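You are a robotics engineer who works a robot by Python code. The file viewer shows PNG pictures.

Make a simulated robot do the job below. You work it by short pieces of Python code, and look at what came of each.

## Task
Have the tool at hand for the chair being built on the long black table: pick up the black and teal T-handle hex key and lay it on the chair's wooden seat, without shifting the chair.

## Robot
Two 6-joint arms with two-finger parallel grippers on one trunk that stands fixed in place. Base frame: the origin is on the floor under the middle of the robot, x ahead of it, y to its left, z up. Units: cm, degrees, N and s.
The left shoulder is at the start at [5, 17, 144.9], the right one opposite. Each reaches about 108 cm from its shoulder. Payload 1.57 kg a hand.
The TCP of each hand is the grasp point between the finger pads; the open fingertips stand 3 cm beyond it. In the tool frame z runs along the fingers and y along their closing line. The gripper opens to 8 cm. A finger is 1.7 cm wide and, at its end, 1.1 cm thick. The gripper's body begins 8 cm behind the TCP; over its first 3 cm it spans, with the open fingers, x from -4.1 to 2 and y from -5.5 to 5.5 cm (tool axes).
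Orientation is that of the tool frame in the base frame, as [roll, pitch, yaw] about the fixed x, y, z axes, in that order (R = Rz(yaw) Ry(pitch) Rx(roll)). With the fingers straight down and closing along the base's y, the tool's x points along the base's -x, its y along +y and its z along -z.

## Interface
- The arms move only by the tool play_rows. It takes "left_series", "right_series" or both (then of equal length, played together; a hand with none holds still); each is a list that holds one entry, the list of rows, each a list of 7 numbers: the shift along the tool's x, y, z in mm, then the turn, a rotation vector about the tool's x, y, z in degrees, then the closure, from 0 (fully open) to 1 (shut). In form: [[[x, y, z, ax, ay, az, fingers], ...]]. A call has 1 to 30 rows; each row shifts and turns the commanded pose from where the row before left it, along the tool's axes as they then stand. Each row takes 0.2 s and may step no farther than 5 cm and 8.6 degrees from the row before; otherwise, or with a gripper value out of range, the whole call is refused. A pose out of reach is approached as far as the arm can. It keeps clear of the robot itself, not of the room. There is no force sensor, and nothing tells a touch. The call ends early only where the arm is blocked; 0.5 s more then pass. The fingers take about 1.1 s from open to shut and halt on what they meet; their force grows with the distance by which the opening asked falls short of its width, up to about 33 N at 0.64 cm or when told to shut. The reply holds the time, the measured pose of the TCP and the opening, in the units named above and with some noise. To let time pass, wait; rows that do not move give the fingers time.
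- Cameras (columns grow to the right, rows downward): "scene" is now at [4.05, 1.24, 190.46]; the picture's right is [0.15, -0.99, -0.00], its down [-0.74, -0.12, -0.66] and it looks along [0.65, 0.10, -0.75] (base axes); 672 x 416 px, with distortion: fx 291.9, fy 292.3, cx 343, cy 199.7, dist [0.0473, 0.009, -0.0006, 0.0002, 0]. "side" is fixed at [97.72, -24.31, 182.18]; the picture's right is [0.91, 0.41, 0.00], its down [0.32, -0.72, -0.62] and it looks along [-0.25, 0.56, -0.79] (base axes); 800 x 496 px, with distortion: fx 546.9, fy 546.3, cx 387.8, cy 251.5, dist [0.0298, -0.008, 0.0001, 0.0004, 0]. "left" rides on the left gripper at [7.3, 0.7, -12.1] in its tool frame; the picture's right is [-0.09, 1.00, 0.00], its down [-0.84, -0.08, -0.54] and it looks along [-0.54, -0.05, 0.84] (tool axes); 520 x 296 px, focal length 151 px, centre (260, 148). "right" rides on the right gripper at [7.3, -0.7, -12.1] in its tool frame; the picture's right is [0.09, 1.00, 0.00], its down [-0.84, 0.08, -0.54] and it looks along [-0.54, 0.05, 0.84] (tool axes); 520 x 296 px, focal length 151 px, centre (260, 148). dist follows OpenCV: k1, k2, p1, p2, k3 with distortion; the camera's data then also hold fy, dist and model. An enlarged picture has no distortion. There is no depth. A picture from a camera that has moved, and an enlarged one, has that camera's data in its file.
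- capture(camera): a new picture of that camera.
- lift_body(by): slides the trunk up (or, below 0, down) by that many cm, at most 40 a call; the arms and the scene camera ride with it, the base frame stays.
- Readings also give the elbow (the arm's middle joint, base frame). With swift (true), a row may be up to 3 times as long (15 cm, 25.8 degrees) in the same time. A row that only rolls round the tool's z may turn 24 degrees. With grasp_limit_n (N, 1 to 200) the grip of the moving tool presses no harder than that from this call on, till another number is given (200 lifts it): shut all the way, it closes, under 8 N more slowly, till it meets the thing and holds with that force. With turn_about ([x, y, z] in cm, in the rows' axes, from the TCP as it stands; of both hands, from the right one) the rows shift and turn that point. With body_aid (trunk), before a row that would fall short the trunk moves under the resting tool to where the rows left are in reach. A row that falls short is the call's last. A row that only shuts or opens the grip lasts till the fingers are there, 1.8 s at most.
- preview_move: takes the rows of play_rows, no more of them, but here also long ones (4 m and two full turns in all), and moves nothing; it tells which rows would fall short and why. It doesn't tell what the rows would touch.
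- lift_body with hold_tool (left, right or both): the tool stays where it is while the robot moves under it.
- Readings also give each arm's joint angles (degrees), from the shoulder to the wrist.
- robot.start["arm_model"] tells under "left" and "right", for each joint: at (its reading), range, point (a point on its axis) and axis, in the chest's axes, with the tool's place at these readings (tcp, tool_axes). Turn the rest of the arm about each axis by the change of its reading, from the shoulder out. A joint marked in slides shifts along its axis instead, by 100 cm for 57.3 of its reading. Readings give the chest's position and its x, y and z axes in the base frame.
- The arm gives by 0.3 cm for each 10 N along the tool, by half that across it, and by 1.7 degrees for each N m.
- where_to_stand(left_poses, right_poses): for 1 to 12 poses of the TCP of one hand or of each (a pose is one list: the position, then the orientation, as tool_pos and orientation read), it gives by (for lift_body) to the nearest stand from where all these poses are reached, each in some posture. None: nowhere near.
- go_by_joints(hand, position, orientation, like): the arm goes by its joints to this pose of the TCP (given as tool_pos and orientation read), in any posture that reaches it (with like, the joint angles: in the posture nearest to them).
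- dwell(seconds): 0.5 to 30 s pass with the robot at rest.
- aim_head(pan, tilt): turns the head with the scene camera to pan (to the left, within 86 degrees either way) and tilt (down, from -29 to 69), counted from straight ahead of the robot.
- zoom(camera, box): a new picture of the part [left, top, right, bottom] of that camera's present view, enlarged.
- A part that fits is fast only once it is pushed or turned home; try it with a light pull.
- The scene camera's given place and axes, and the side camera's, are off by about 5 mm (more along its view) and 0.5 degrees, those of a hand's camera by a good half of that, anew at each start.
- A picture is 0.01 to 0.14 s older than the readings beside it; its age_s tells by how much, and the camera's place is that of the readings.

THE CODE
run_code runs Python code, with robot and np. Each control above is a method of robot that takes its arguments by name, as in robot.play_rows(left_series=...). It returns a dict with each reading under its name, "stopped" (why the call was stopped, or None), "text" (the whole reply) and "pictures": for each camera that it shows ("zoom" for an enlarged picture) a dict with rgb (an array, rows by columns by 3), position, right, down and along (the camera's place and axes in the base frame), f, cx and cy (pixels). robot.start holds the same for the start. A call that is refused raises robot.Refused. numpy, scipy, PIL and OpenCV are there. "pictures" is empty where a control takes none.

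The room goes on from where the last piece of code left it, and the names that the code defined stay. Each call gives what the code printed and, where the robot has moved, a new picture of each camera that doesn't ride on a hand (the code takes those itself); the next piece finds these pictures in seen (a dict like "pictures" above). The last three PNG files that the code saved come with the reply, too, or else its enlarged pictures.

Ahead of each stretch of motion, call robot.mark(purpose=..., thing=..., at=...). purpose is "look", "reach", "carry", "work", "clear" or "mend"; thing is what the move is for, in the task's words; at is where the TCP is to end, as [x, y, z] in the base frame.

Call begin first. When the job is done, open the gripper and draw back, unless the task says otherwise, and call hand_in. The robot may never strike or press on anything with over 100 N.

Request:
begin()

```text
The code runs in /workdir/runs/start0.
t: 0.0
left_tool_pos: [51.03, 16.98, 122.82]
left_orientation: [-180.0, 0.1, -180.0]
left_gripper_width: 7.97
left_joint angles: [0.0, 0.0, 1.7, 1.7, 0.0, -90.0, 0.0]
left_elbow: [40.88, 16.83, 144.79]
right_tool_pos: [79.34, -16.94, 122.9]
right_orientation: [-180.0, 0.0, 179.9]
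right_gripper_width: 7.99
right_joint angles: [0.0, 0.0, 8.5, 11.1, 0.0, -90.0, 0.0]
right_elbow: [69.32, -17.0, 145.0]
trunk travel left (down, up): [-95.4, 1.6]
chest position: [0.08, -0.01, 144.89]
chest axes: [[1.0, 0.0, -0.0005], [0.0, 1.0, 0.0], [0.0005, 0.0, 1.0]]
head pan, tilt: [8.9, 48.8]
at 0 s; pictures: scene, side
```

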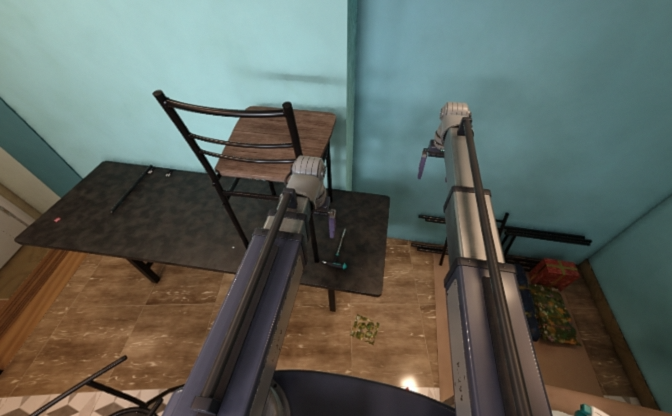

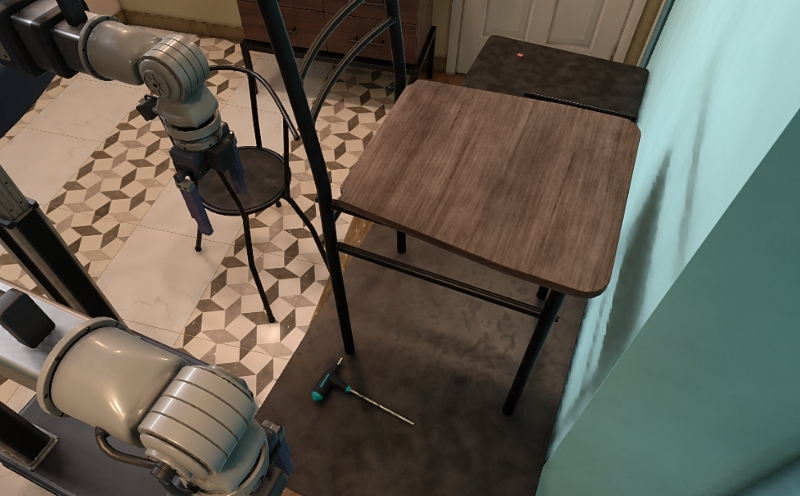

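```python
import json
from PIL import Image
print(robot.start.keys())
print(robot.start['arm_model'])
for k,v in robot.start['pictures'].items():
    print(k,{a:b for a,b in v.items() if a!='rgb'})
z1=robot.zoom(camera='scene',box=[295,210,385,285])
z2=robot.zoom(camera='side',box=[290,335,440,440])
z3=robot.zoom(camera='scene',box=[140,70,400,290])
for z in (z1,z2,z3):
    print({a:b for a,b in z['pictures']['zoom'].items() if a!='rgb'}, z['pictures']['zoom']['rgb'].shape)
```

```text
dict_keys(['stopped', 'text', 't', 'left_tool_pos', 'left_orientation', 'left_gripper_width', 'left_joint angles', 'left_elbow', 'right_tool_pos', 'right_orientation', 'right_gripper_width', 'right_joint angles', 'right_elbow', 'trunk travel left (down, up)', 'chest position', 'chest axes', 'head pan, tilt', 'pictures', 'arm_model'])
{'left': {'at': [0.0, 0.0, 1.68, 1.68, 0.0, -90.0, 0.0], 'range': [[-107.0, 107.0], [0.0, 0.0], [0.0, 14.0], [0.0, 14.0], [-164.0, 164.0], [-115.0, 115.0], [-172.0, 172.0]], 'point': [[4.93, 17.0, -10.93], [4.92, 17.0, 0.07], [35.85, 17.0, 0.09], [40.78, 17.0, 0.09], [40.78, 17.0, 0.09], [50.78, 17.0, 0.1], [50.79, 17.0, -6.4]], 'axis': [[-0.0005, 0.0, 1.0], [0.0, 0.0, 0.0], [1.0, 0.0, 0.0006], [1.0, 0.0, 0.0006], [-1.0, 0.0, -0.0006], [0.0, -1.0, -0.0001], [-0.0005, -0.0001, 1.0]], 'slides': [False, False, True, True, False, False, False], 'tcp': [50.8, 17.0, -21.9], 'tool_axes': [[-1.0, 0.0, -0.0005], [0.0, 1.0, 0.0001], [0.0005, 0.0001, -1.0]]}, 'right': {'at': [0.0, 0.0, 8.52, 11.11, 0.0, -90.0, 0.0], 'range': [[-107.0, 107.0], [0.0, 0.0], [0.0, 14.0], [0.0, 14.0], [-164.0, 164.0], [-115.0, 115.0], [-172.0, 172.0]], 'point': [[4.93, -17.0, -10.93], [4.92, -17.0, 0.07], [47.79, -17.0, 0.09], [69.18, -17.0, 0.11], [69.18, -17.0, 0.11], [79.18, -17.0, 0.11],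 [79.18, -17.0, -6.39]], 'axis': [[0.0005, 0.0, -1.0], [0.0, 0.0, 0.0], [1.0, 0.0, 0.0006], [1.0, 0.0, 0.0006], [1.0, 0.0, 0.0006], [0.0, -1.0, 0.0], [0.0005, 0.0, -1.0]], 'slides': [False, False, True, True, False, False, False], 'tcp': [79.19, -17.0, -21.89], 'tool_axes': [[-1.0, 0.0001, -0.0005], [0.0001, 1.0, 0.0], [0.0005, 0.0, -1.0]]}}
scene {'position': array([  4.05,   1.24, 190.46]), 'right': array([ 1.540e-01, -9.881e-01, -1.000e-04]), 'down': array([-0.744 , -0.1159, -0.6581]), 'along': array([ 0.6502,  0.1014, -0.7529]), 'f': 291.9, 'cx': 343.0, 'cy': 199.7, 'fy': 292.3, 'dist': array([ 0.0473,  0.009 , -0.0006,  0.0002,  0.    ]), 'model': 'radial', 'age_s': 0.047}
right {'position': array([ 72.06, -17.78, 135.02]), 'right': array([-0.0926,  0.9957,  0.0012]), 'down': array([0.8374, 0.0773, 0.541 ]), 'along': array([ 0.5386,  0.051 , -0.841 ]), 'f': 150.9, 'cx': 260.0, 'cy': 148.0, 'age_s': 0.04}
left {'position': array([ 43.55,  17.6 , 135.02]), 'right': array([ 9.190e-02,  9.957e-01, -2.000e-04]), 'down': array([ 0.8378, -0.0772,  0.5405]), 'along': array([ 0.5382, -0.0499, -0.8413]), 'f': 150.9, 'cx': 260.0, 'cy': 148.0, 'age_s': 0.037}
side {'position': array([ 97.72, -24.31, 182.18]), 'right': array([0.9119, 0.4103, 0.    ]), 'down': array([ 0.3222, -0.716 , -0.6193]), 'along': array([-0.2541,  0.5647, -0.7852]), 'f': 546.9, 'cx': 387.8, 'cy': 251.5, 'fy': 546.3, 'dist': array([ 0.0298, -0.008 ,  0.0001,  0.0004,  0.    ]), 'model': 'radial', 'age_s': 0.032}
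{'position': array([  4.05,   1.24, 190.46]), 'right': array([ 1.540e-01, -9.881e-01, -1.000e-04]), 'down': array([-0.744 , -0.1159, -0.6581]), 'along': array([ 0.6502,  0.1014, -0.7529]), 'f': 1629.1, 'cx': 352.8, 'cy': -57.5, 'age_s': 0.047} (416, 672, 3)
{'position': array([ 97.72, -24.31, 182.18]), 'right': array([0.9119, 0.4103, 0.    ]), 'down': array([ 0.3222, -0.716 , -0.6193]), 'along': array([-0.2541,  0.5647, -0.7852]), 'f': 2609.5, 'cx': 508.5, 'cy': -398.3, 'age_s': 0.032} (499, 800, 3)
{'position': array([  4.05,   1.24, 190.46]), 'right': array([ 1.540e-01, -9.881e-01, -1.000e-04]), 'down': array([-0.744 , -0.1159, -0.6581]), 'along': array([ 0.6502,  0.1014, -0.7529]), 'f': 558.2, 'cx': 471.1, 'cy': 244.5, 'age_s': 0.047} (416, 672, 3)
at 0 s; pictures: 002_zoom.png, 003_zoom.png, 004_zoom.png
```

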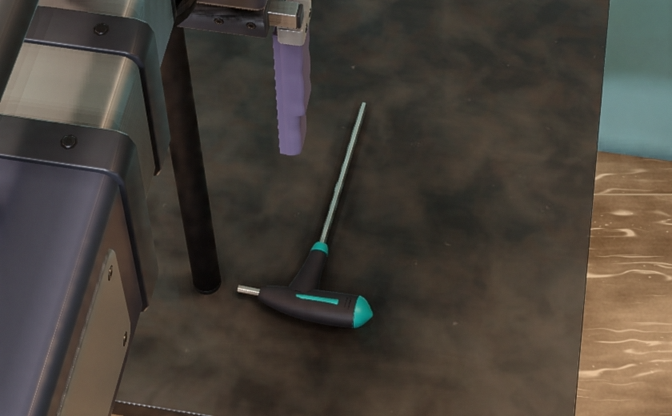

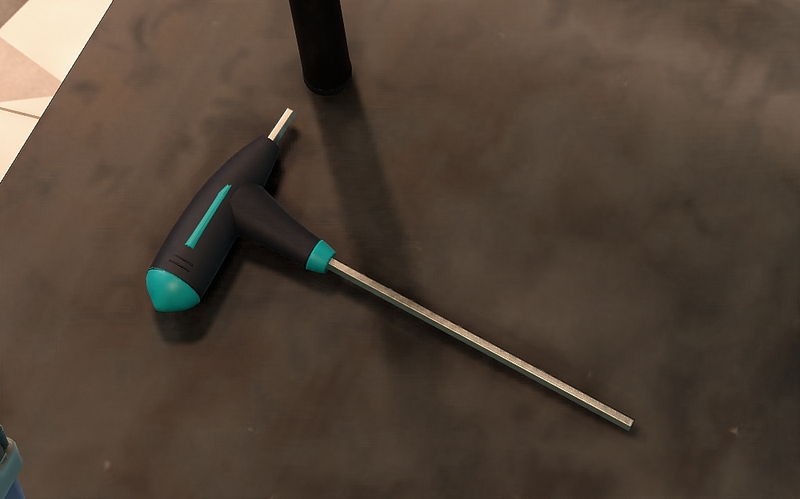

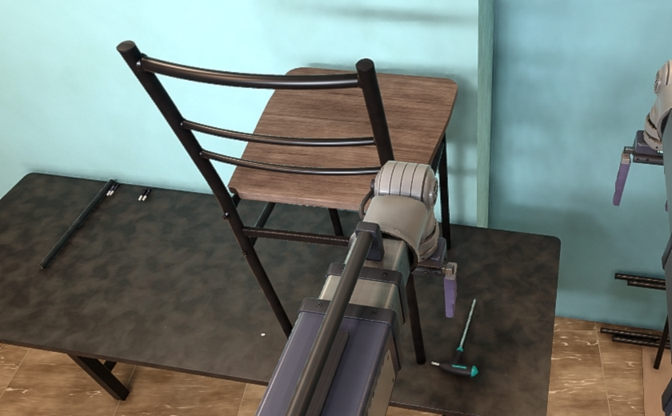

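```python
import cv2
def ray(p,u,v):
    if 'dist' in p and p.get('dist') is not None:
        K=np.array([[p['f'],0,p['cx']],[0,p.get('fy',p['f']),p['cy']],[0,0,1]])
        x,y=cv2.undistortPoints(np.array([[[u,v]]],float),K,np.array(p['dist']))[0,0]
    else:
        x,y=(u-p['cx'])/p['f'],(v-p['cy'])/p['f']
    d=np.array(p['along'])+x*np.array(p['right'])+y*np.array(p['down'])
    return np.array(p['position'],float),d/np.linalg.norm(d)
def tri(*rs):
    A=np.zeros((3,3));b=np.zeros(3)
    for o,d in rs:
        M=np.eye(3)-np.outer(d,d);A+=M;b+=M@o
    X=np.linalg.solve(A,b)
    return X.round(2),[round(float(np.linalg.norm(np.cross(X-o,d))),2) for o,d in rs]
def onz(p,u,v,z):
    o,d=ray(p,u,v);return (o+d*(z-o[2])/d[2]).round(2)
def proj(p,X):
    r=np.array(X,float)-p['position']
    c=np.array([r@p['right'],r@p['down'],r@p['along']])
    if 'dist' in p:
        K=np.array([[p['f'],0,p['cx']],[0,p.get('fy',p['f']),p['cy']],[0,0,1]])
        return cv2.projectPoints(c[None],np.zeros(3),np.zeros(3),K,np.array(p['dist']))[0].ravel()
    return np.array([p['cx']+p['f']*c[0]/c[2],p['cy']+p['f']*c[1]/c[2]])
Z1,Z2,Z3=[z['pictures']['zoom'] for z in (z1,z2,z3)]
S0=robot.start['pictures']['side'];C0=robot.start['pictures']['scene']
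for n,a,b in [('tip',(363.5,103),(632,424)),('collar',(321,243),(331,265)),('stub',(238,289.5),(291,111)),('stubroot',(260,292),(274,139)),('cap',(372,315),(160,304)),('legfoot',(207,286),(328,82)),('stripe1',(296,296),(229,186)),('stripe2',(338,302),(190,246))]:
    print(n,tri(ray(Z1,*a),ray(Z2,*b)))
z4=robot.zoom(camera='side',box=[300,40,680,340]);Z4=z4['pictures']['zoom']
z5=robot.zoom(camera='scene',box=[200,90,350,200]);Z5=z5['pictures']['zoom']
Image.fromarray(np.vstack([robot.start['pictures']['left']['rgb'],robot.start['pictures']['right']['rgb']])).resize((1040,1184)).save('hands.png')
Image.fromarray(Z4['rgb']).save('z4.png');Image.fromarray(Z5['rgb']).save('z5.png')
```

```text
tip (array([85.61, 13.77, 75.67]), [0.86, 0.86])
collar (array([71.16, 14.93, 75.96]), [0.72, 0.72])
stub (array([66.17, 20.78, 75.75]), [0.78, 0.78])
stubroot (array([66.15, 19.08, 75.95]), [0.86, 0.86])
cap (array([65.34, 10.09, 76.26]), [0.9, 0.9])
legfoot (array([66.71, 23.4 , 74.53]), [0.69, 0.69])
stripe1 (array([65.69, 16.  , 76.86]), [0.76, 0.76])
stripe2 (array([65.54, 12.7 , 77.14]), [0.81, 0.81])
at 0 s; pictures: hands.png, z4.png, z5.png
```

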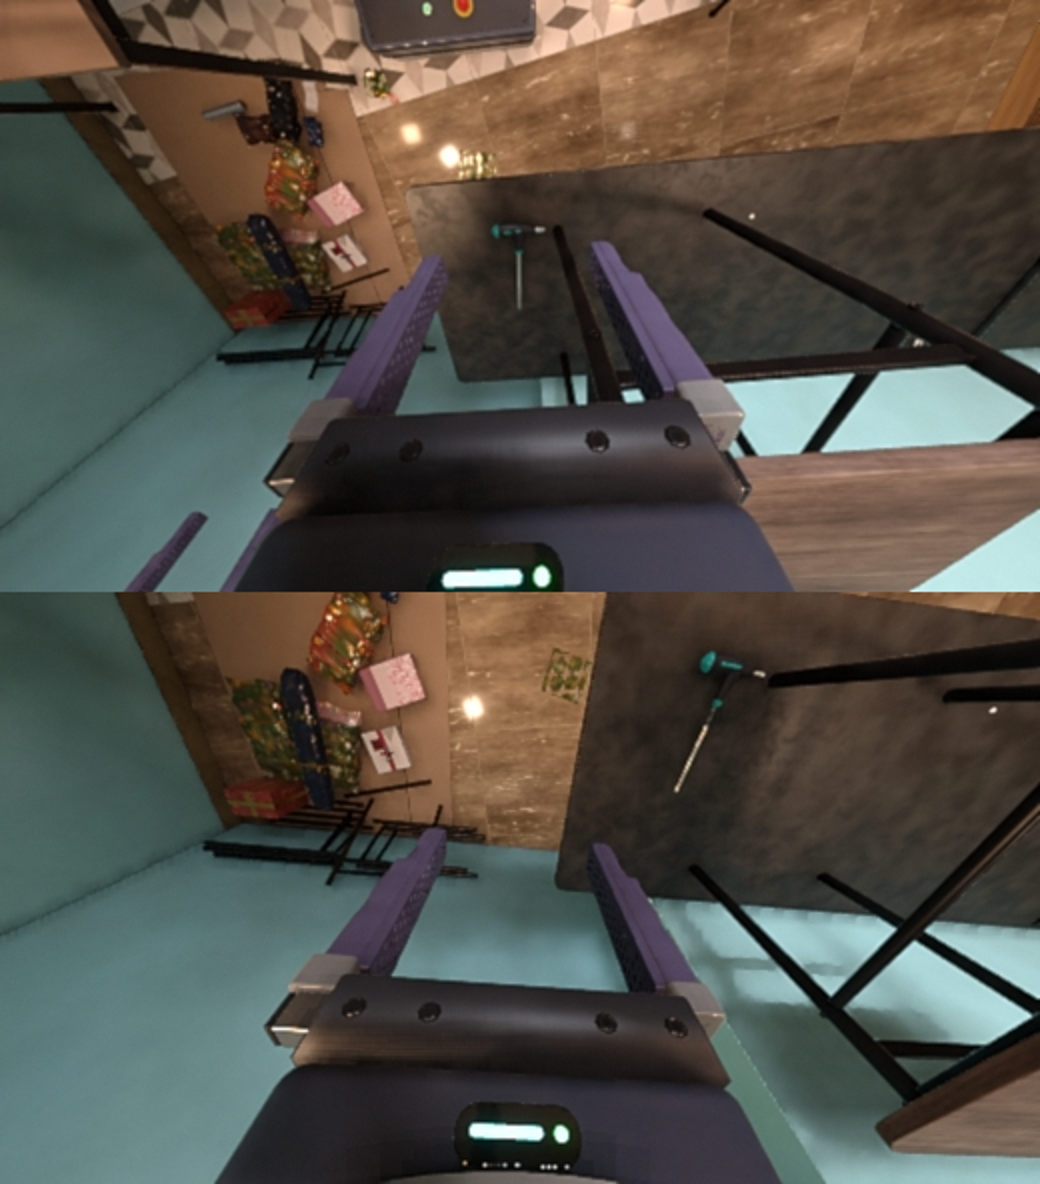

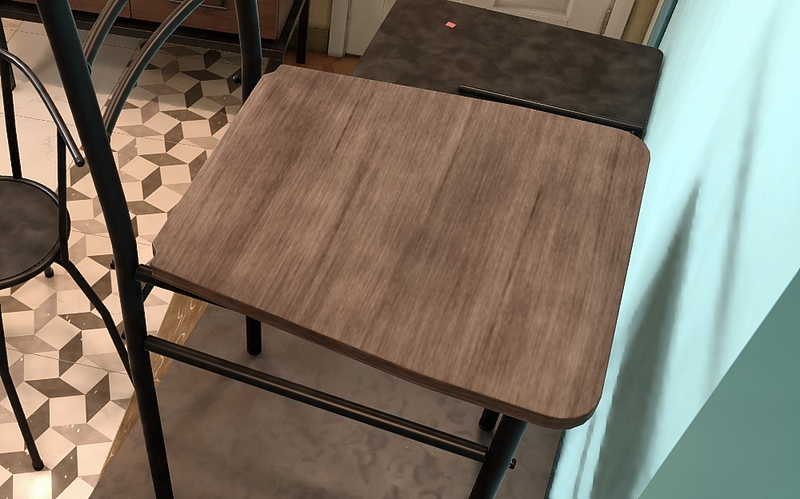

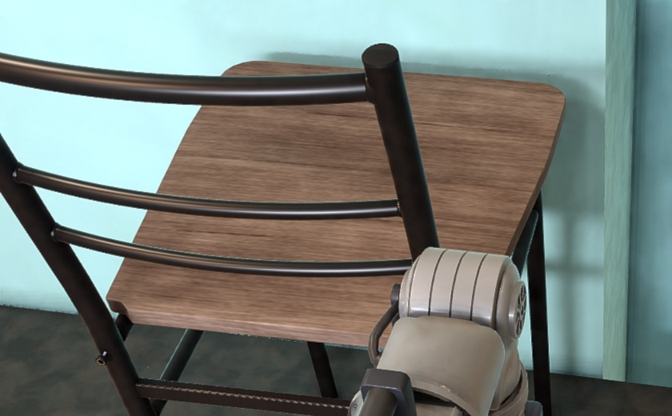

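```python
ZL=robot.zoom(camera='left',box=[215,100,315,160])['pictures']['zoom']
ZR=robot.zoom(camera='right',box=[300,20,430,105])['pictures']['zoom']
for z in (ZL,ZR): print({a:b for a,b in z.items() if a!='rgb'},z['rgb'].shape)
```

```text
{'position': array([ 43.55,  17.6 , 135.02]), 'right': array([ 9.190e-02,  9.957e-01, -2.000e-04]), 'down': array([ 0.8378, -0.0772,  0.5405]), 'along': array([ 0.5382, -0.0499, -0.8413]), 'f': 744.6, 'cx': 235.3, 'cy': 236.8, 'age_s': 0.037} (296, 520, 3)
{'position': array([ 72.06, -17.78, 135.02]), 'right': array([-0.0926,  0.9957,  0.0012]), 'down': array([0.8374, 0.0773, 0.541 ]), 'along': array([ 0.5386,  0.051 , -0.841 ]), 'f': 525.6, 'cx': -105.6, 'cy': 445.7, 'age_s': 0.04} (296, 520, 3)
at 0 s; pictures: 007_zoom.png, 008_zoom.png
```

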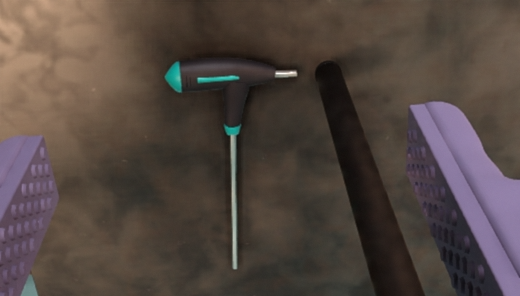

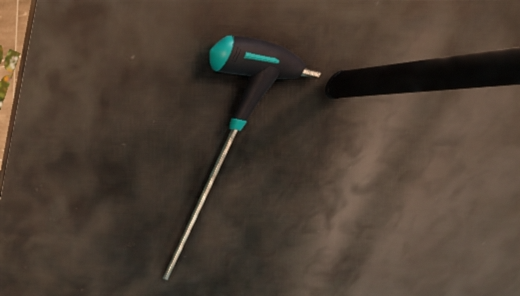

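```python
from scipy.optimize import least_squares
from scipy.spatial.transform import Rotation as Rot
obs={
'tip':[(Z1,'c',363.5,103),(Z2,'s',632,424),(ZL,'l',235,269),(ZR,'r',166,279)],
'collar':[(Z1,'c',323,243),(Z2,'s',331,265),(ZL,'l',232.5,134),(ZR,'r',234,130)],
'stub':[(Z1,'c',238,289.5),(Z2,'s',291,111),(ZL,'l',297,73.5),(ZR,'r',321,75)],
'stubroot':[(Z1,'c',260,292),(Z2,'s',274,139),(ZL,'l',275,74),(ZR,'r',303,72)],
'stripe1':[(Z1,'c',296,296),(Z2,'s',229,186),(ZL,'l',239,78),(ZR,'r',279,61)],
'stripe2':[(Z1,'c',338,302),(Z2,'s',190,246),(ZL,'l',197,80),(ZR,'r',245,55)],
'cap':[(Z1,'c',373,315),(ZL,'l',164.5,77)],
}
def adj(p,e):
    q=dict(p);R=Rot.from_rotvec(np.radians(e[3:])).as_matrix()
    q['position']=np.array(p['position'])+e[:3]
    for k in('right','down','along'):q[k]=R@np.array(p[k])
    return q
cams='cslr';sig={'c':(.5,.5),'s':(.5,.5),'l':(.3,.3),'r':(.3,.3)}
def ba(obs):
    names=list(obs)
    X0=np.array([tri(*[ray(p,u,v) for p,c,u,v in obs[n]])[0] for n in names])
    def res(x):
        E={c:x[6*i:6*i+6] for i,c in enumerate(cams)};X=x[24:].reshape(-1,3);r=[]
        for c in cams:r+=list(E[c][:3]/sig[c][0])+list(E[c][3:]/sig[c][1])
        for n,Xi in zip(names,X):
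            for p,c,u,v in obs[n]:
                r+=list((proj(adj(p,E[c]),Xi)-[u,v])/1.5)
        return np.array(r)
    s=least_squares(res,np.r_[np.zeros(24),X0.ravel()])
    cov=np.linalg.inv(s.jac.T@s.jac);sd=np.sqrt(np.diag(cov))[24:].reshape(-1,3)
    E={c:s.x[6*i:6*i+6] for i,c in enumerate(cams)}
    for n,X,d in zip(names,s.x[24:].reshape(-1,3),sd):print(n,X.round(2),d.round(2))
    for c in cams:print(c,E[c].round(2))
    print('cost',s.cost)
    return E,dict(zip(names,s.x[24:].reshape(-1,3)))
E,P=ba(obs)
for n in obs:
    if len(obs[n])==4: print(n,tri(*[ray(p,u,v) for p,c,u,v in obs[n][2:]]))
```

```text
tip [85.29 13.84 75.71] [0.37 0.36 0.69]
collar [70.83 14.87 76.09] [0.33 0.34 0.68]
stub [65.86 20.77 75.99] [0.33 0.36 0.69]
stubroot [65.82 19.08 76.1 ] [0.32 0.35 0.69]
stripe1 [65.38 15.97 77.05] [0.32 0.34 0.67]
stripe2 [65.24 12.68 77.3 ] [0.32 0.33 0.66]
cap [65.02  9.91 76.45] [0.44 0.33 0.9 ]
c [ 0.05  0.08 -0.01  0.23 -0.04  0.2 ]
s [-0.08 -0.2  -0.02 -0.27  0.23  0.06]
l [ 0.03  0.07  0.01  0.07 -0.04 -0.02]
r [-0.02 -0.03 -0.   -0.1  -0.03  0.05]
cost 4.543586548546189
tip (array([85.15, 13.76, 75.9 ]), [0.08, 0.08])
collar (array([70.77, 14.89, 76.14]), [0.09, 0.09])
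stub (array([65.83, 20.73, 76.35]), [0.17, 0.17])
stubroot (array([65.74, 18.95, 76.34]), [0.21, 0.21])
stripe1 (array([65.36, 15.93, 77.27]), [0.09, 0.09])
stripe2 (array([65.2 , 12.58, 77.46]), [0.16, 0.16])
at 0 s; pictures: none, as the robot has not moved
```

```python
def A(p,c):return adj(p,E[c])
L0=robot.start['pictures']['left'];R0=robot.start['pictures']['right']
print('seat notch left-rear',tri(ray(A(Z4,'s'),265,74),ray(A(Z5,'c'),107,298)))
print('seat notch left-rear2',tri(ray(A(Z4,'s'),282,65),ray(A(Z5,'c'),122,284)))
print('seat fr right corner',tri(ray(A(Z4,'s'),588,414),ray(A(Z5,'c'),561,90)))
print('seat fr left corner',tri(ray(A(Z4,'s'),644,139),ray(A(Z5,'c'),236,64)))
for z in (119,120,121,122,123):
    print(z,[list(onz(A(Z4,'s'),u,v,z)[:2]) for u,v in [(153,266),(588,414),(644,139),(265,74)]])
    print(z,[list(onz(A(Z5,'c'),u,v,z)[:2]) for u,v in [(561,90),(236,64),(107,298)]])
print('table corner near right',onz(A(C0,'c'),380,296,75),'far right',onz(A(C0,'c'),390,196,75),'left', onz(A(C0,'c'),15,240,75),onz(A(C0,'c'),104,161,75))
print('feet',onz(A(S0,'s'),349,351,75),onz(A(S0,'s'),507,412,75),onz(A(S0,'s'),401,251,75),onz(A(S0,'s'),541,297,75))
print('wall',onz(A(S0,'s'),545,460,75),onz(A(C0,'c'),352,191,75))
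Image.fromarray(S0['rgb']).resize((1600,992),Image.LANCZOS).save('s.png')
Image.fromarray(C0['rgb']).resize((1344,832),Image.LANCZOS).save('c.png')
```

```text
seat notch left-rear (array([ 66.7 ,  53.  , 124.85]), [0.97, 0.97])
seat notch left-rear2 (array([ 68.35,  52.68, 125.8 ]), [0.21, 0.21])
seat fr right corner (array([105.8 ,  21.42, 124.75]), [0.39, 0.39])
seat fr left corner (array([104.71,  56.69, 124.85]), [0.05, 0.05])
119 [[np.float64(65.89), np.float64(26.87)], [np.float64(106.77), np.float64(26.56)], [np.float64(105.42), np.float64(64.89)], [np.float64(63.73), np.float64(59.19)]]
119 [[np.float64(114.17), np.float64(22.79)], [np.float64(113.77), np.float64(61.69)], [np.float64(73.27), np.float64(58.91)]]
120 [[np.float64(66.39), np.float64(26.06)], [np.float64(106.62), np.float64(25.75)], [np.float64(105.3), np.float64(63.48)], [np.float64(64.27), np.float64(57.87)]]
120 [[np.float64(112.63), np.float64(22.49)], [np.float64(112.23), np.float64(60.85)], [np.float64(72.3), np.float64(58.1)]]
121 [[np.float64(66.89), np.float64(25.24)], [np.float64(106.48), np.float64(24.94)], [np.float64(105.17), np.float64(62.06)], [np.float64(64.8), np.float64(56.54)]]
121 [[np.float64(111.09), np.float64(22.19)], [np.float64(110.7), np.float64(60.0)], [np.float64(71.33), np.float64(57.29)]]
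122 [[np.float64(67.4), np.float64(24.43)], [np.float64(106.34), np.float64(24.13)], [np.float64(105.05), np.float64(60.65)], [np.float64(65.34), np.float64(55.22)]]
122 [[np.float64(109.55), np.float64(21.89)], [np.float64(109.16), np.float64(59.16)], [np.float64(70.36), np.float64(56.49)]]
123 [[np.float64(67.9), np.float64(23.62)], [np.float64(106.19), np.float64(23.33)], [np.float64(104.93), np.float64(59.23)], [np.float64(65.88), np.float64(53.89)]]
123 [[np.float64(108.01), np.float64(21.59)], [np.float64(107.63), np.float64(58.31)], [np.float64(69.4), np.float64(55.68)]]
table corner near right [54.96 -5.31 75.  ] far right [110.35  -6.52  75.  ] left [ 57.74 158.43  75.  ] [111.87 158.28  75.  ]
feet [66.14 23.28 75.  ] [101.36  24.13  75.  ] [65.45 53.33 75.  ] [100.61  54.09  75.  ]
wall [110.61  18.01  75.  ] [110.84  13.89  75.  ]
at 0 s; pictures: s.png, c.png
```

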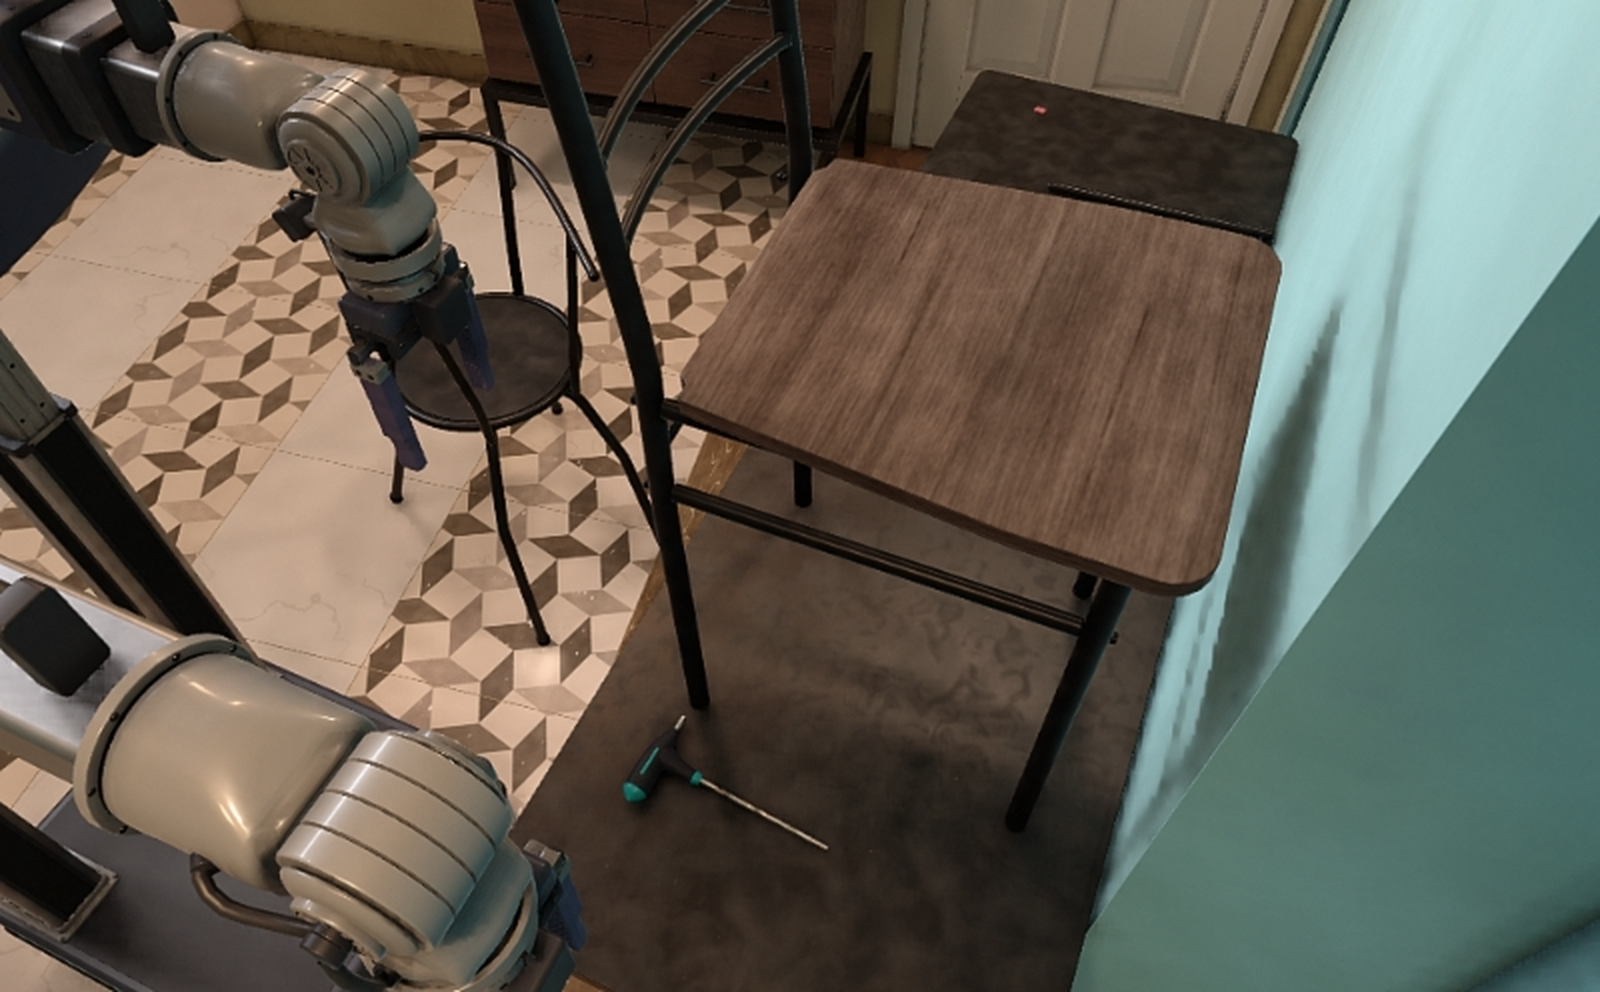

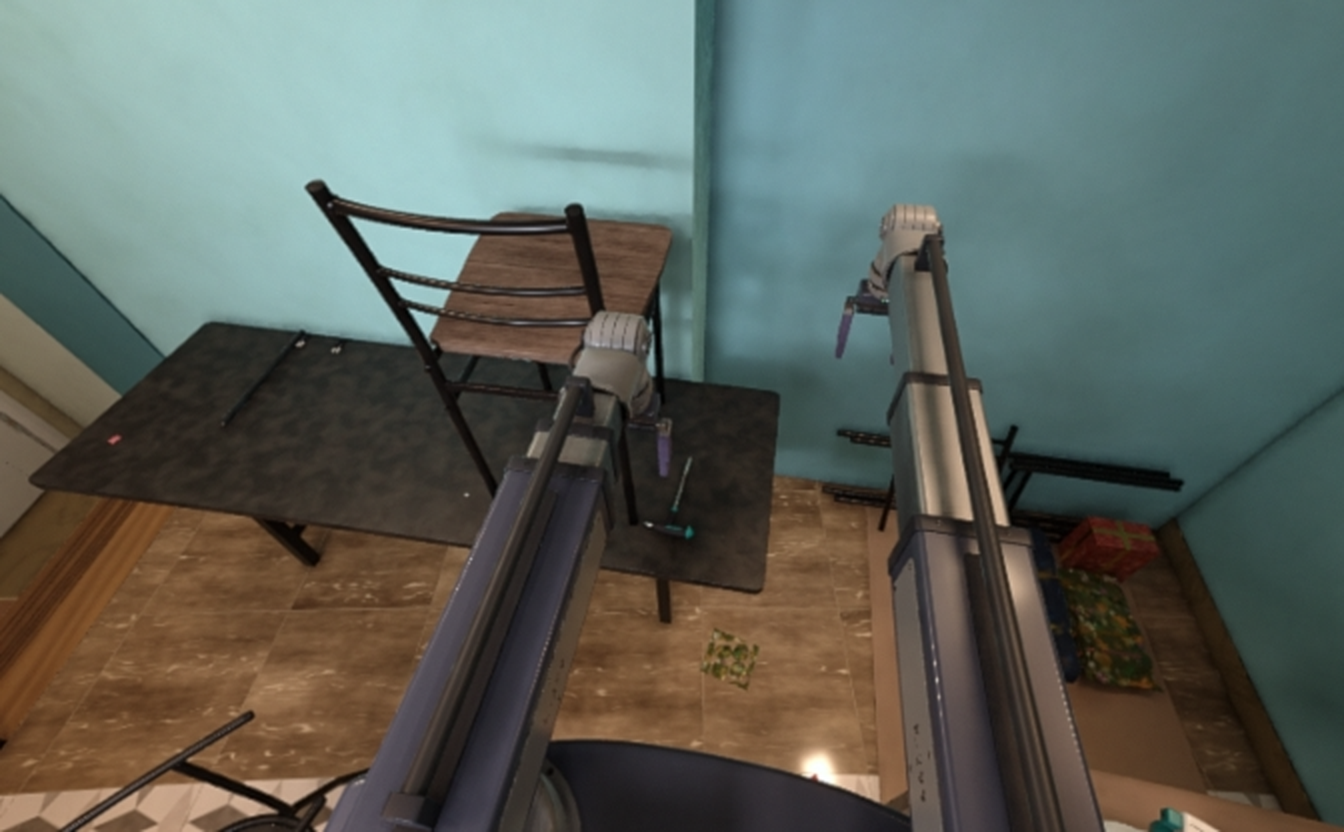

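```python
print('table edge',[onz(A(L0,'l'),u,v,75) for u,v in [(215,92),(260,88),(300,84),(350,80)]])
for n,(u,v) in dict(capbaseN=(179,61),capbaseF=(180,93),stemL=(225,91),stemR=(250,87),backmid=(215,58),frontmid=(215,91),tip=(164.5,77)).items():
    print(n,onz(A(ZL,'l'),u,v,76.2))
o,d=ray(A(C0,'c'),287,105);t=(23.2-o[1])/d[1];print('post top',o+t*d)
def Rof(rpy):return Rot.from_euler('xyz',rpy,degrees=True).as_matrix()
def rpy(R):return Rot.from_matrix(R).as_euler('xyz',degrees=True)
def Rg(tilt,az):
    a=np.radians(az);t=np.radians(tilt);h=np.array([np.cos(a),np.sin(a),0]);up=np.array([0,0,1.])
    z=h*np.sin(t)-up*np.cos(t);x=h*np.cos(t)+up*np.sin(t)
    return np.column_stack([x,np.cross(z,x),z])
RG=Rg(50,85.5)
print(rpy(RG))
def rows_of(poses,p0,R0_,g):
    rows=[];p,R=np.array(p0,float),R0_
    for i,(q,Q) in enumerate(poses):
        rows.append([*(R.T@(q-p)*10),*Rot.from_matrix(R.T@Q).as_rotvec(degrees=True),g[i] if np.ndim(g) else g]);p,R=q,Q
    return [[float(x) for x in r] for r in rows]
st=robot.start
pr,Rr=np.array(st['right_tool_pos']),Rof(st['right_orientation'])
pl,Rl=np.array(st['left_tool_pos']),Rof(st['left_orientation'])
print(robot.where_to_stand(right_poses=[[65.2,11.2,78,*rpy(RG)]])['text'])
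print(robot.where_to_stand(right_poses=[[79,32,128,*rpy(RG)],[79,32,131,*rpy(RG)]])['text'])
print(robot.preview_move(right_series=[[[0,0,30,0,0,0,0]]*10])['text'])
print(robot.preview_move(right_series=[[[0,0,30,0,0,0,0]]*10],left_series=[[[0,0,30,0,0,0,0]]*10])['text'])
```

```text
table edge [array([55.14, -0.59, 75.  ]), array([55.29, 16.65, 75.  ]), array([55.26, 31.59, 75.  ]), array([55.57, 49.79, 75.  ])]
capbaseN [63.88 11.24 76.2 ]
capbaseF [66.62 10.96 76.2 ]
stemL [66.8  14.72 76.2 ]
stemR [66.64 16.83 76.2 ]
backmid [63.9  14.19 76.2 ]
frontmid [66.72 13.89 76.2 ]
tip [65.12  9.87 76.2 ]
post top [ 60.70435054  23.2        154.92607802]
[180.  -50.   85.5]
by: None
by: None
right hand would fall short: row 1, 2, 3, 4, 5, 6, 7, 8, 9, 10 (row 1: the arm can't take that pose from this posture; short by 3.0 cm and 0.0 degrees; the last pose is in reach with the trunk moved by -30.0 cm; with body_aid the robot looks for a place from which the rows are in reach)
left hand would fall short: row 1, 2, 3, 4, 5, 6, 7, 8, 9, 10 (row 1: the arm can't take that pose from this posture; short by 3.0 cm and 0.0 degrees; the last pose is in reach with the trunk moved by -30.0 cm; with body_aid the robot looks for a place from which the rows are in reach)
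right hand would fall short: row 1, 2, 3, 4, 5, 6, 7, 8, 9, 10 (row 1: the arm can't take that pose from this posture; short by 3.0 cm and 0.0 degrees; the last pose is in reach with the trunk moved by -30.0 cm; with body_aid the robot looks for a place from which the rows are in reach)
at 0 s; pictures: scene, side
```

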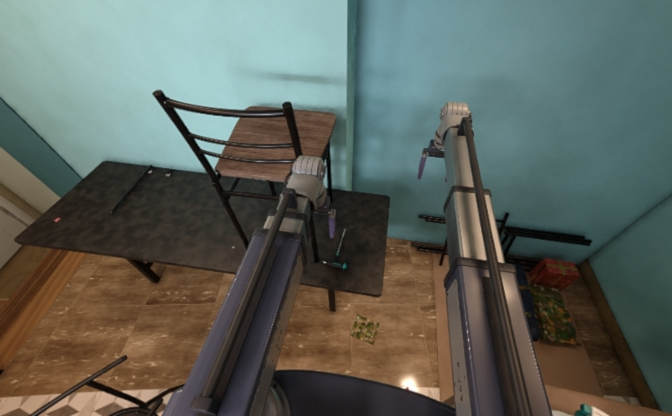

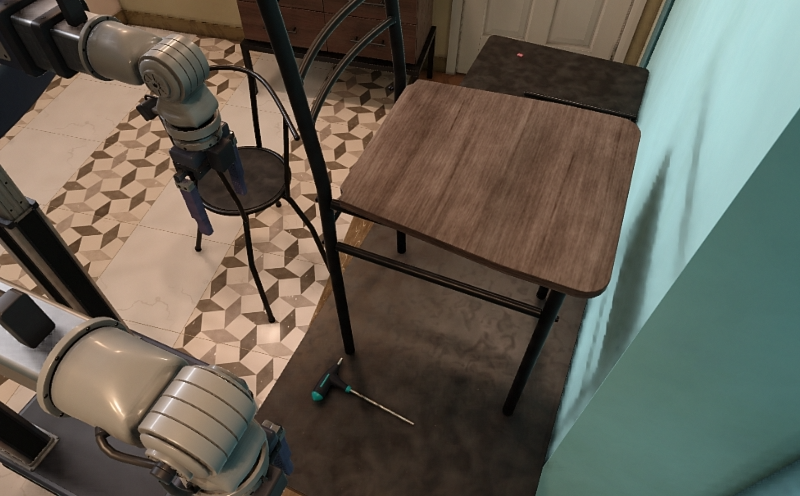

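```python
from scipy.spatial.transform import Slerp
LW=22.0
def wrist(p,R):return np.array(p)-LW*R[:,2]
def path(w0,Ra,w1,Rb,n,ease=True):
    s=Slerp([0,1],Rot.from_matrix([Ra,Rb]));out=[]
    for i in range(1,n+1):
        t=i/n
        if ease:t=0.5*t+0.5*(3*t*t-2*t**3)
        Q=s(t).as_matrix();out.append((w0+(w1-w0)*t+LW*Q[:,2],Q))
    return out
w0=wrist(pr,Rr);print(w0)
wg=wrist([65.2,11.2,78],RG);print(wg)
w1=np.array([wg[0],wg[1],w0[2]])
ps=path(w0,Rr,w1,RG,17)
rows=rows_of(ps,pr,Rr,0)
print(np.round(rows,1))
r=robot.preview_move(right_series=[rows]);print(r['text'])
w2=wrist([79,32,128],RG);w2[2]=w0[2]
ps2=ps+path(w1,RG,w2,RG,10)
r=robot.preview_move(right_series=[rows_of(ps2,pr,Rr,0)]);print(r['text'])
print(robot.where_to_stand(right_poses=[[*ps[-1][0],*rpy(RG)]])['text'])
for dz in (-10,-30,-40,-50,-52.7,-55):
    print(dz,robot.where_to_stand(right_poses=[[*(ps[-1][0]+[0,0,dz]),*rpy(RG)]])['text'])
```

```text
[ 79.34 -16.94 144.9 ]
[63.87773061 -5.60102564 92.14132741]
[[10.2  9.4 -0.1 -1.4  1.3  3.   0. ]
 [13.1 11.6  0.1 -1.8  1.7  3.8  0. ]
 [15.8 13.2  0.4 -2.1  2.   4.5  0. ]
 [18.1 14.1  1.  -2.4  2.2  5.1  0. ]
 [20.1 14.4  1.7 -2.6  2.4  5.6  0. ]
 [21.7 14.1  2.4 -2.8  2.6  6.   0. ]
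 [22.7 13.2  3.2 -2.9  2.7  6.2  0. ]
 [23.2 11.9  3.9 -3.   2.8  6.4  0. ]
 [23.  10.3  4.6 -3.   2.8  6.4  0. ]
 [22.3  8.5  5.  -3.   2.8  6.4  0. ]
 [21.   6.7  5.2 -2.9  2.7  6.2  0. ]
 [19.3  5.   5.2 -2.8  2.6  6.   0. ]
 [17.2  3.5  5.  -2.6  2.4  5.6  0. ]
 [14.9  2.2  4.6 -2.4  2.2  5.1  0. ]
 [12.4  1.2  4.1 -2.1  2.   4.5  0. ]
 [ 9.9  0.5  3.4 -1.8  1.7  3.8  0. ]
 [ 7.4  0.1  2.6 -1.4  1.3  3.   0. ]]
every row is in reach
every row is in reach
by: 0.0
-10 by: -10.0
-30 by: -30.0
-40 by: -40.0
-50 by: -50.0
-52.7 by: None
-55 by: None
at 0 s; pictures: scene, side
```

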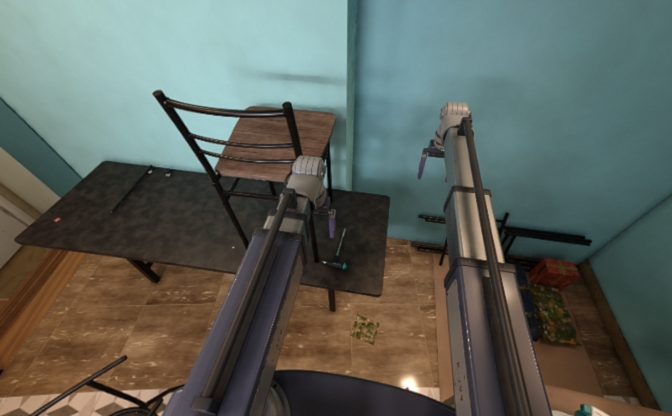

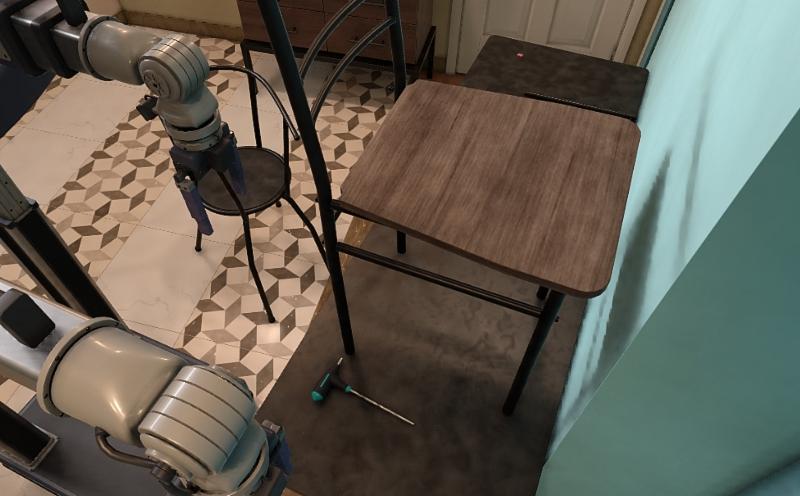

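```python
robot.mark(purpose='reach',thing='black and teal T-handle hex key',at=[65.2,11.2,78.0])
rows=rows_of(ps,pr,Rr,list(np.linspace(0,0.25,17)))
r=robot.play_rows(right_series=[rows]);print(r['text'])
assert r['stopped'] is None
RT=robot.capture(camera='right')['pictures']['right']
RTz=robot.zoom(camera='right',box=[60,0,460,150])['pictures']['zoom']
RTz2=robot.zoom(camera='right',box=[240,0,520,150])['pictures']['zoom']
ST=robot.capture(camera='side')['pictures']['side']
r=robot.lift_body(by=-40);print(r['text'])
R1=robot.capture(camera='right')['pictures']['right']
L1=robot.capture(camera='left')['pictures']['left']
for p in (R1,L1):print([proj(p,P[k]).round() for k in P])
Image.fromarray(np.vstack([RT['rgb'],R1['rgb'],L1['rgb']])).resize((1040,1776),Image.LANCZOS).save('h.png')
```

```text
t: 5.0
left_tool_pos: [51.02, 17.0, 122.83]
left_orientation: [-180.0, 0.0, -180.0]
left_gripper_width: 7.97
left_joint angles: [0.0, 0.0, 1.7, 1.7, 0.0, -90.0, 0.0]
left_elbow: [40.88, 16.83, 144.79]
right_tool_pos: [65.03, 11.16, 130.71]
right_orientation: [-179.8, -50.0, 85.6]
right_gripper_width: 5.97
right_joint angles: [-10.9, 0.0, 4.5, 6.8, 49.0, -78.4, 100.0]
right_elbow: [53.99, -7.79, 144.86]
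right joints allow a turn about the tool's z of: [70.0, -270.0]
trunk travel left (down, up): [-95.4, 1.6]
chest position: [0.05, 0.02, 144.89]
chest axes: [[1.0, 0.0, -0.0003], [0.0, 1.0, -0.0002], [0.0003, 0.0002, 1.0]]
head pan, tilt: [8.9, 48.8]
t: 9.9
left_tool_pos: [50.89, 17.06, 82.76]
left_orientation: [-180.0, 0.0, -180.0]
left_gripper_width: 7.97
left_joint angles: [0.0, 0.0, 1.7, 1.7, 0.0, -90.0, 0.0]
left_elbow: [40.84, 16.84, 104.89]
right_tool_pos: [64.93, 11.19, 90.63]
right_orientation: [-179.8, -50.0, 85.6]
right_gripper_width: 5.97
right_joint angles: [-10.9, 0.0, 4.5, 6.8, 49.1, -78.5, 99.9]
right_elbow: [54.14, -7.64, 104.93]
trunk travel left (down, up): [-55.4, 41.6]
chest position: [-0.05, 0.16, 104.82]
chest axes: [[1.0, 0.0, -0.0004], [0.0, 1.0, -0.0002], [0.0004, 0.0002, 1.0]]
head pan, tilt: [8.9, 48.8]
[array([355., 155.]), array([285., 150.]), array([259., 122.]), array([259., 130.]), array([258., 143.]), array([257., 159.]), array([256., 175.])]
[array([260., 245.]), array([258., 212.]), array([287., 193.]), array([278., 194.]), array([261., 197.]), array([243., 199.]), array([228., 195.])]
at 10 s; pictures: scene, side, h.png
```

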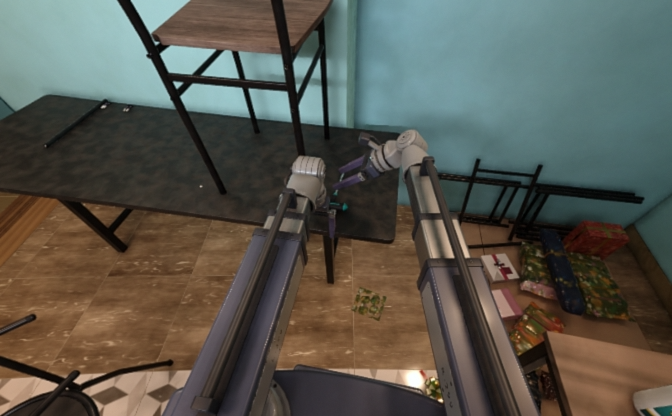

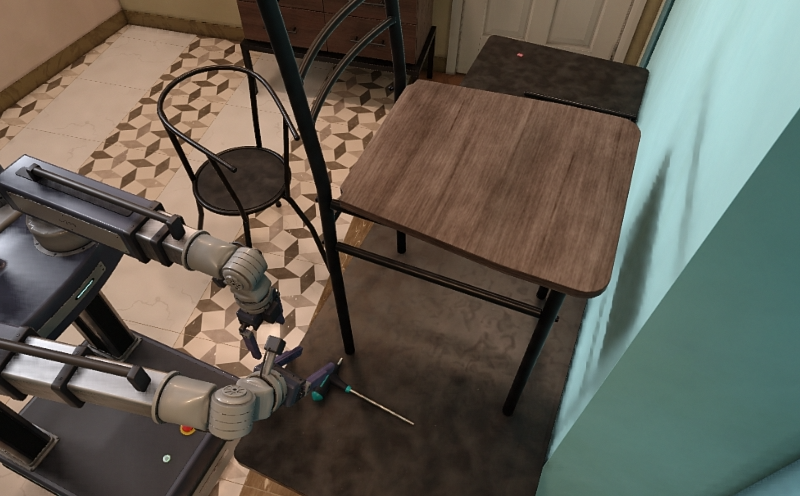

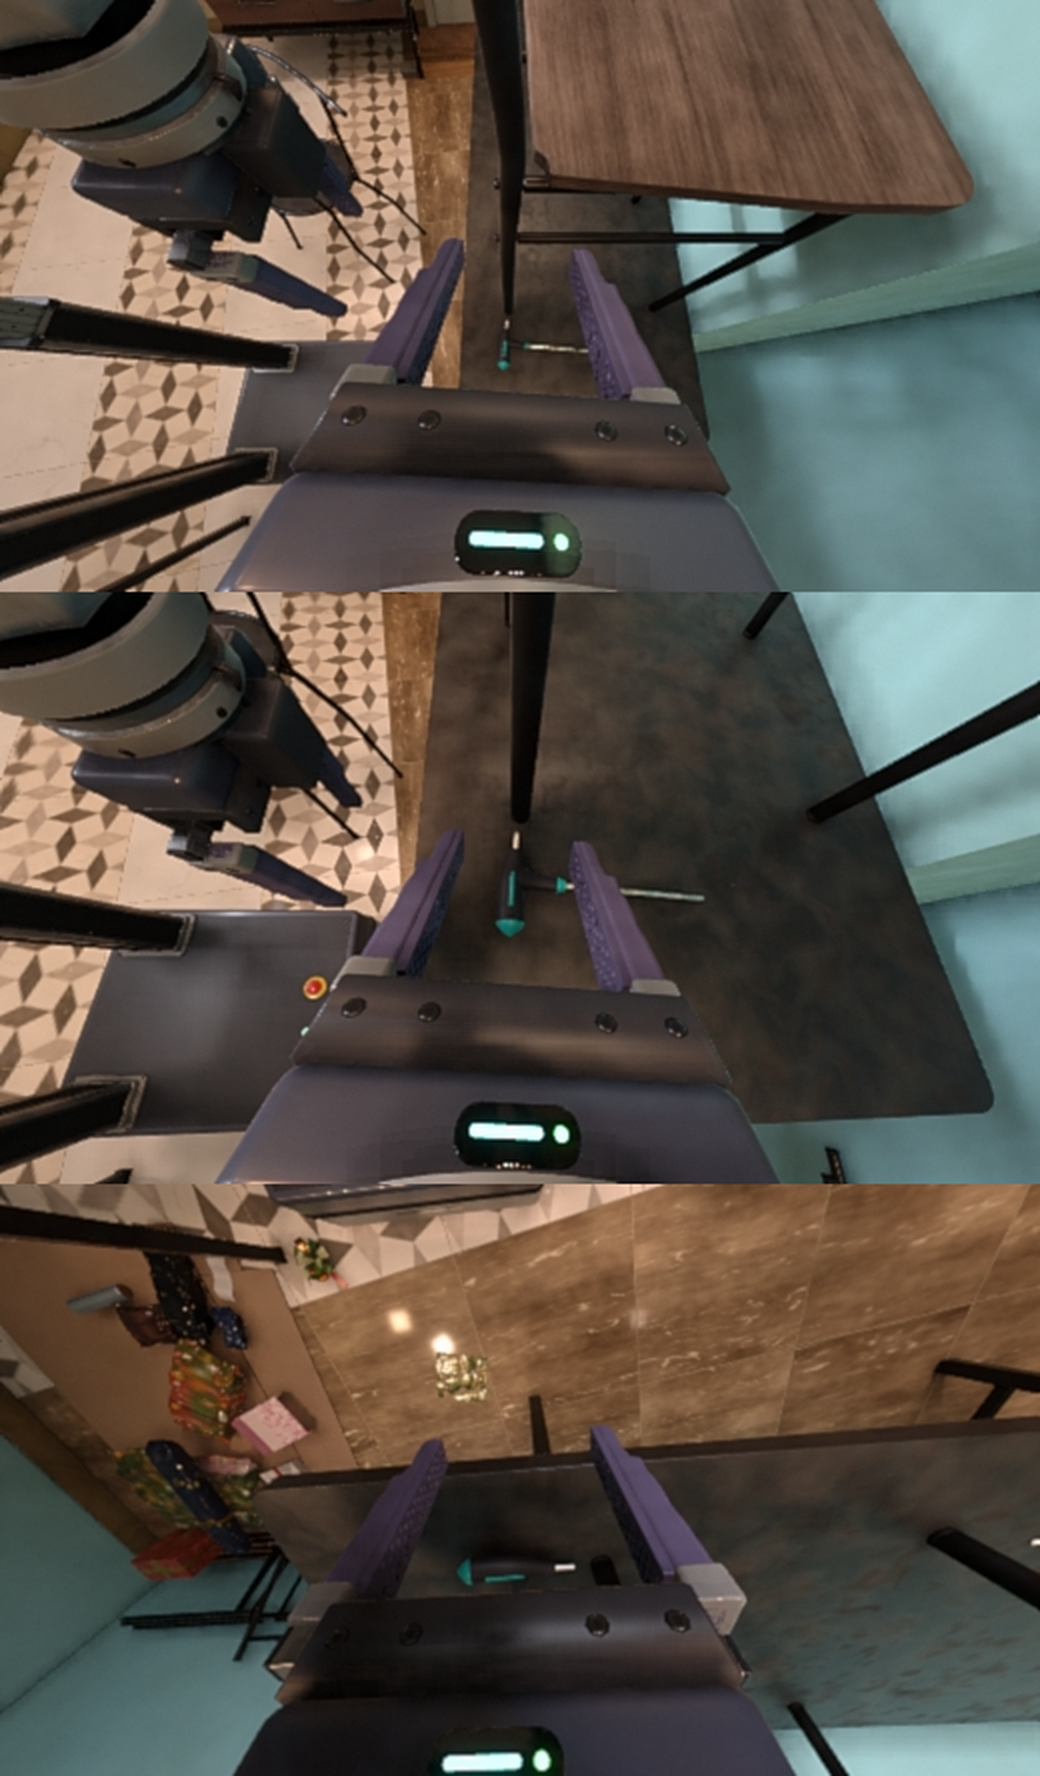

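```python
ZR1=robot.zoom(camera='right',box=[230,105,360,180])['pictures']['zoom']
ZL1=robot.zoom(camera='left',box=[220,165,320,215])['pictures']['zoom']
Image.fromarray(ZR1['rgb']).resize((1040,592),Image.LANCZOS).save('a.png')
Image.fromarray(ZL1['rgb']).resize((1040,592),Image.LANCZOS).save('b.png')
print(ZR1['rgb'].shape,ZL1['rgb'].shape)
```

```text
(296, 520, 3) (296, 520, 3)
at 10 s; pictures: a.png, b.png
```

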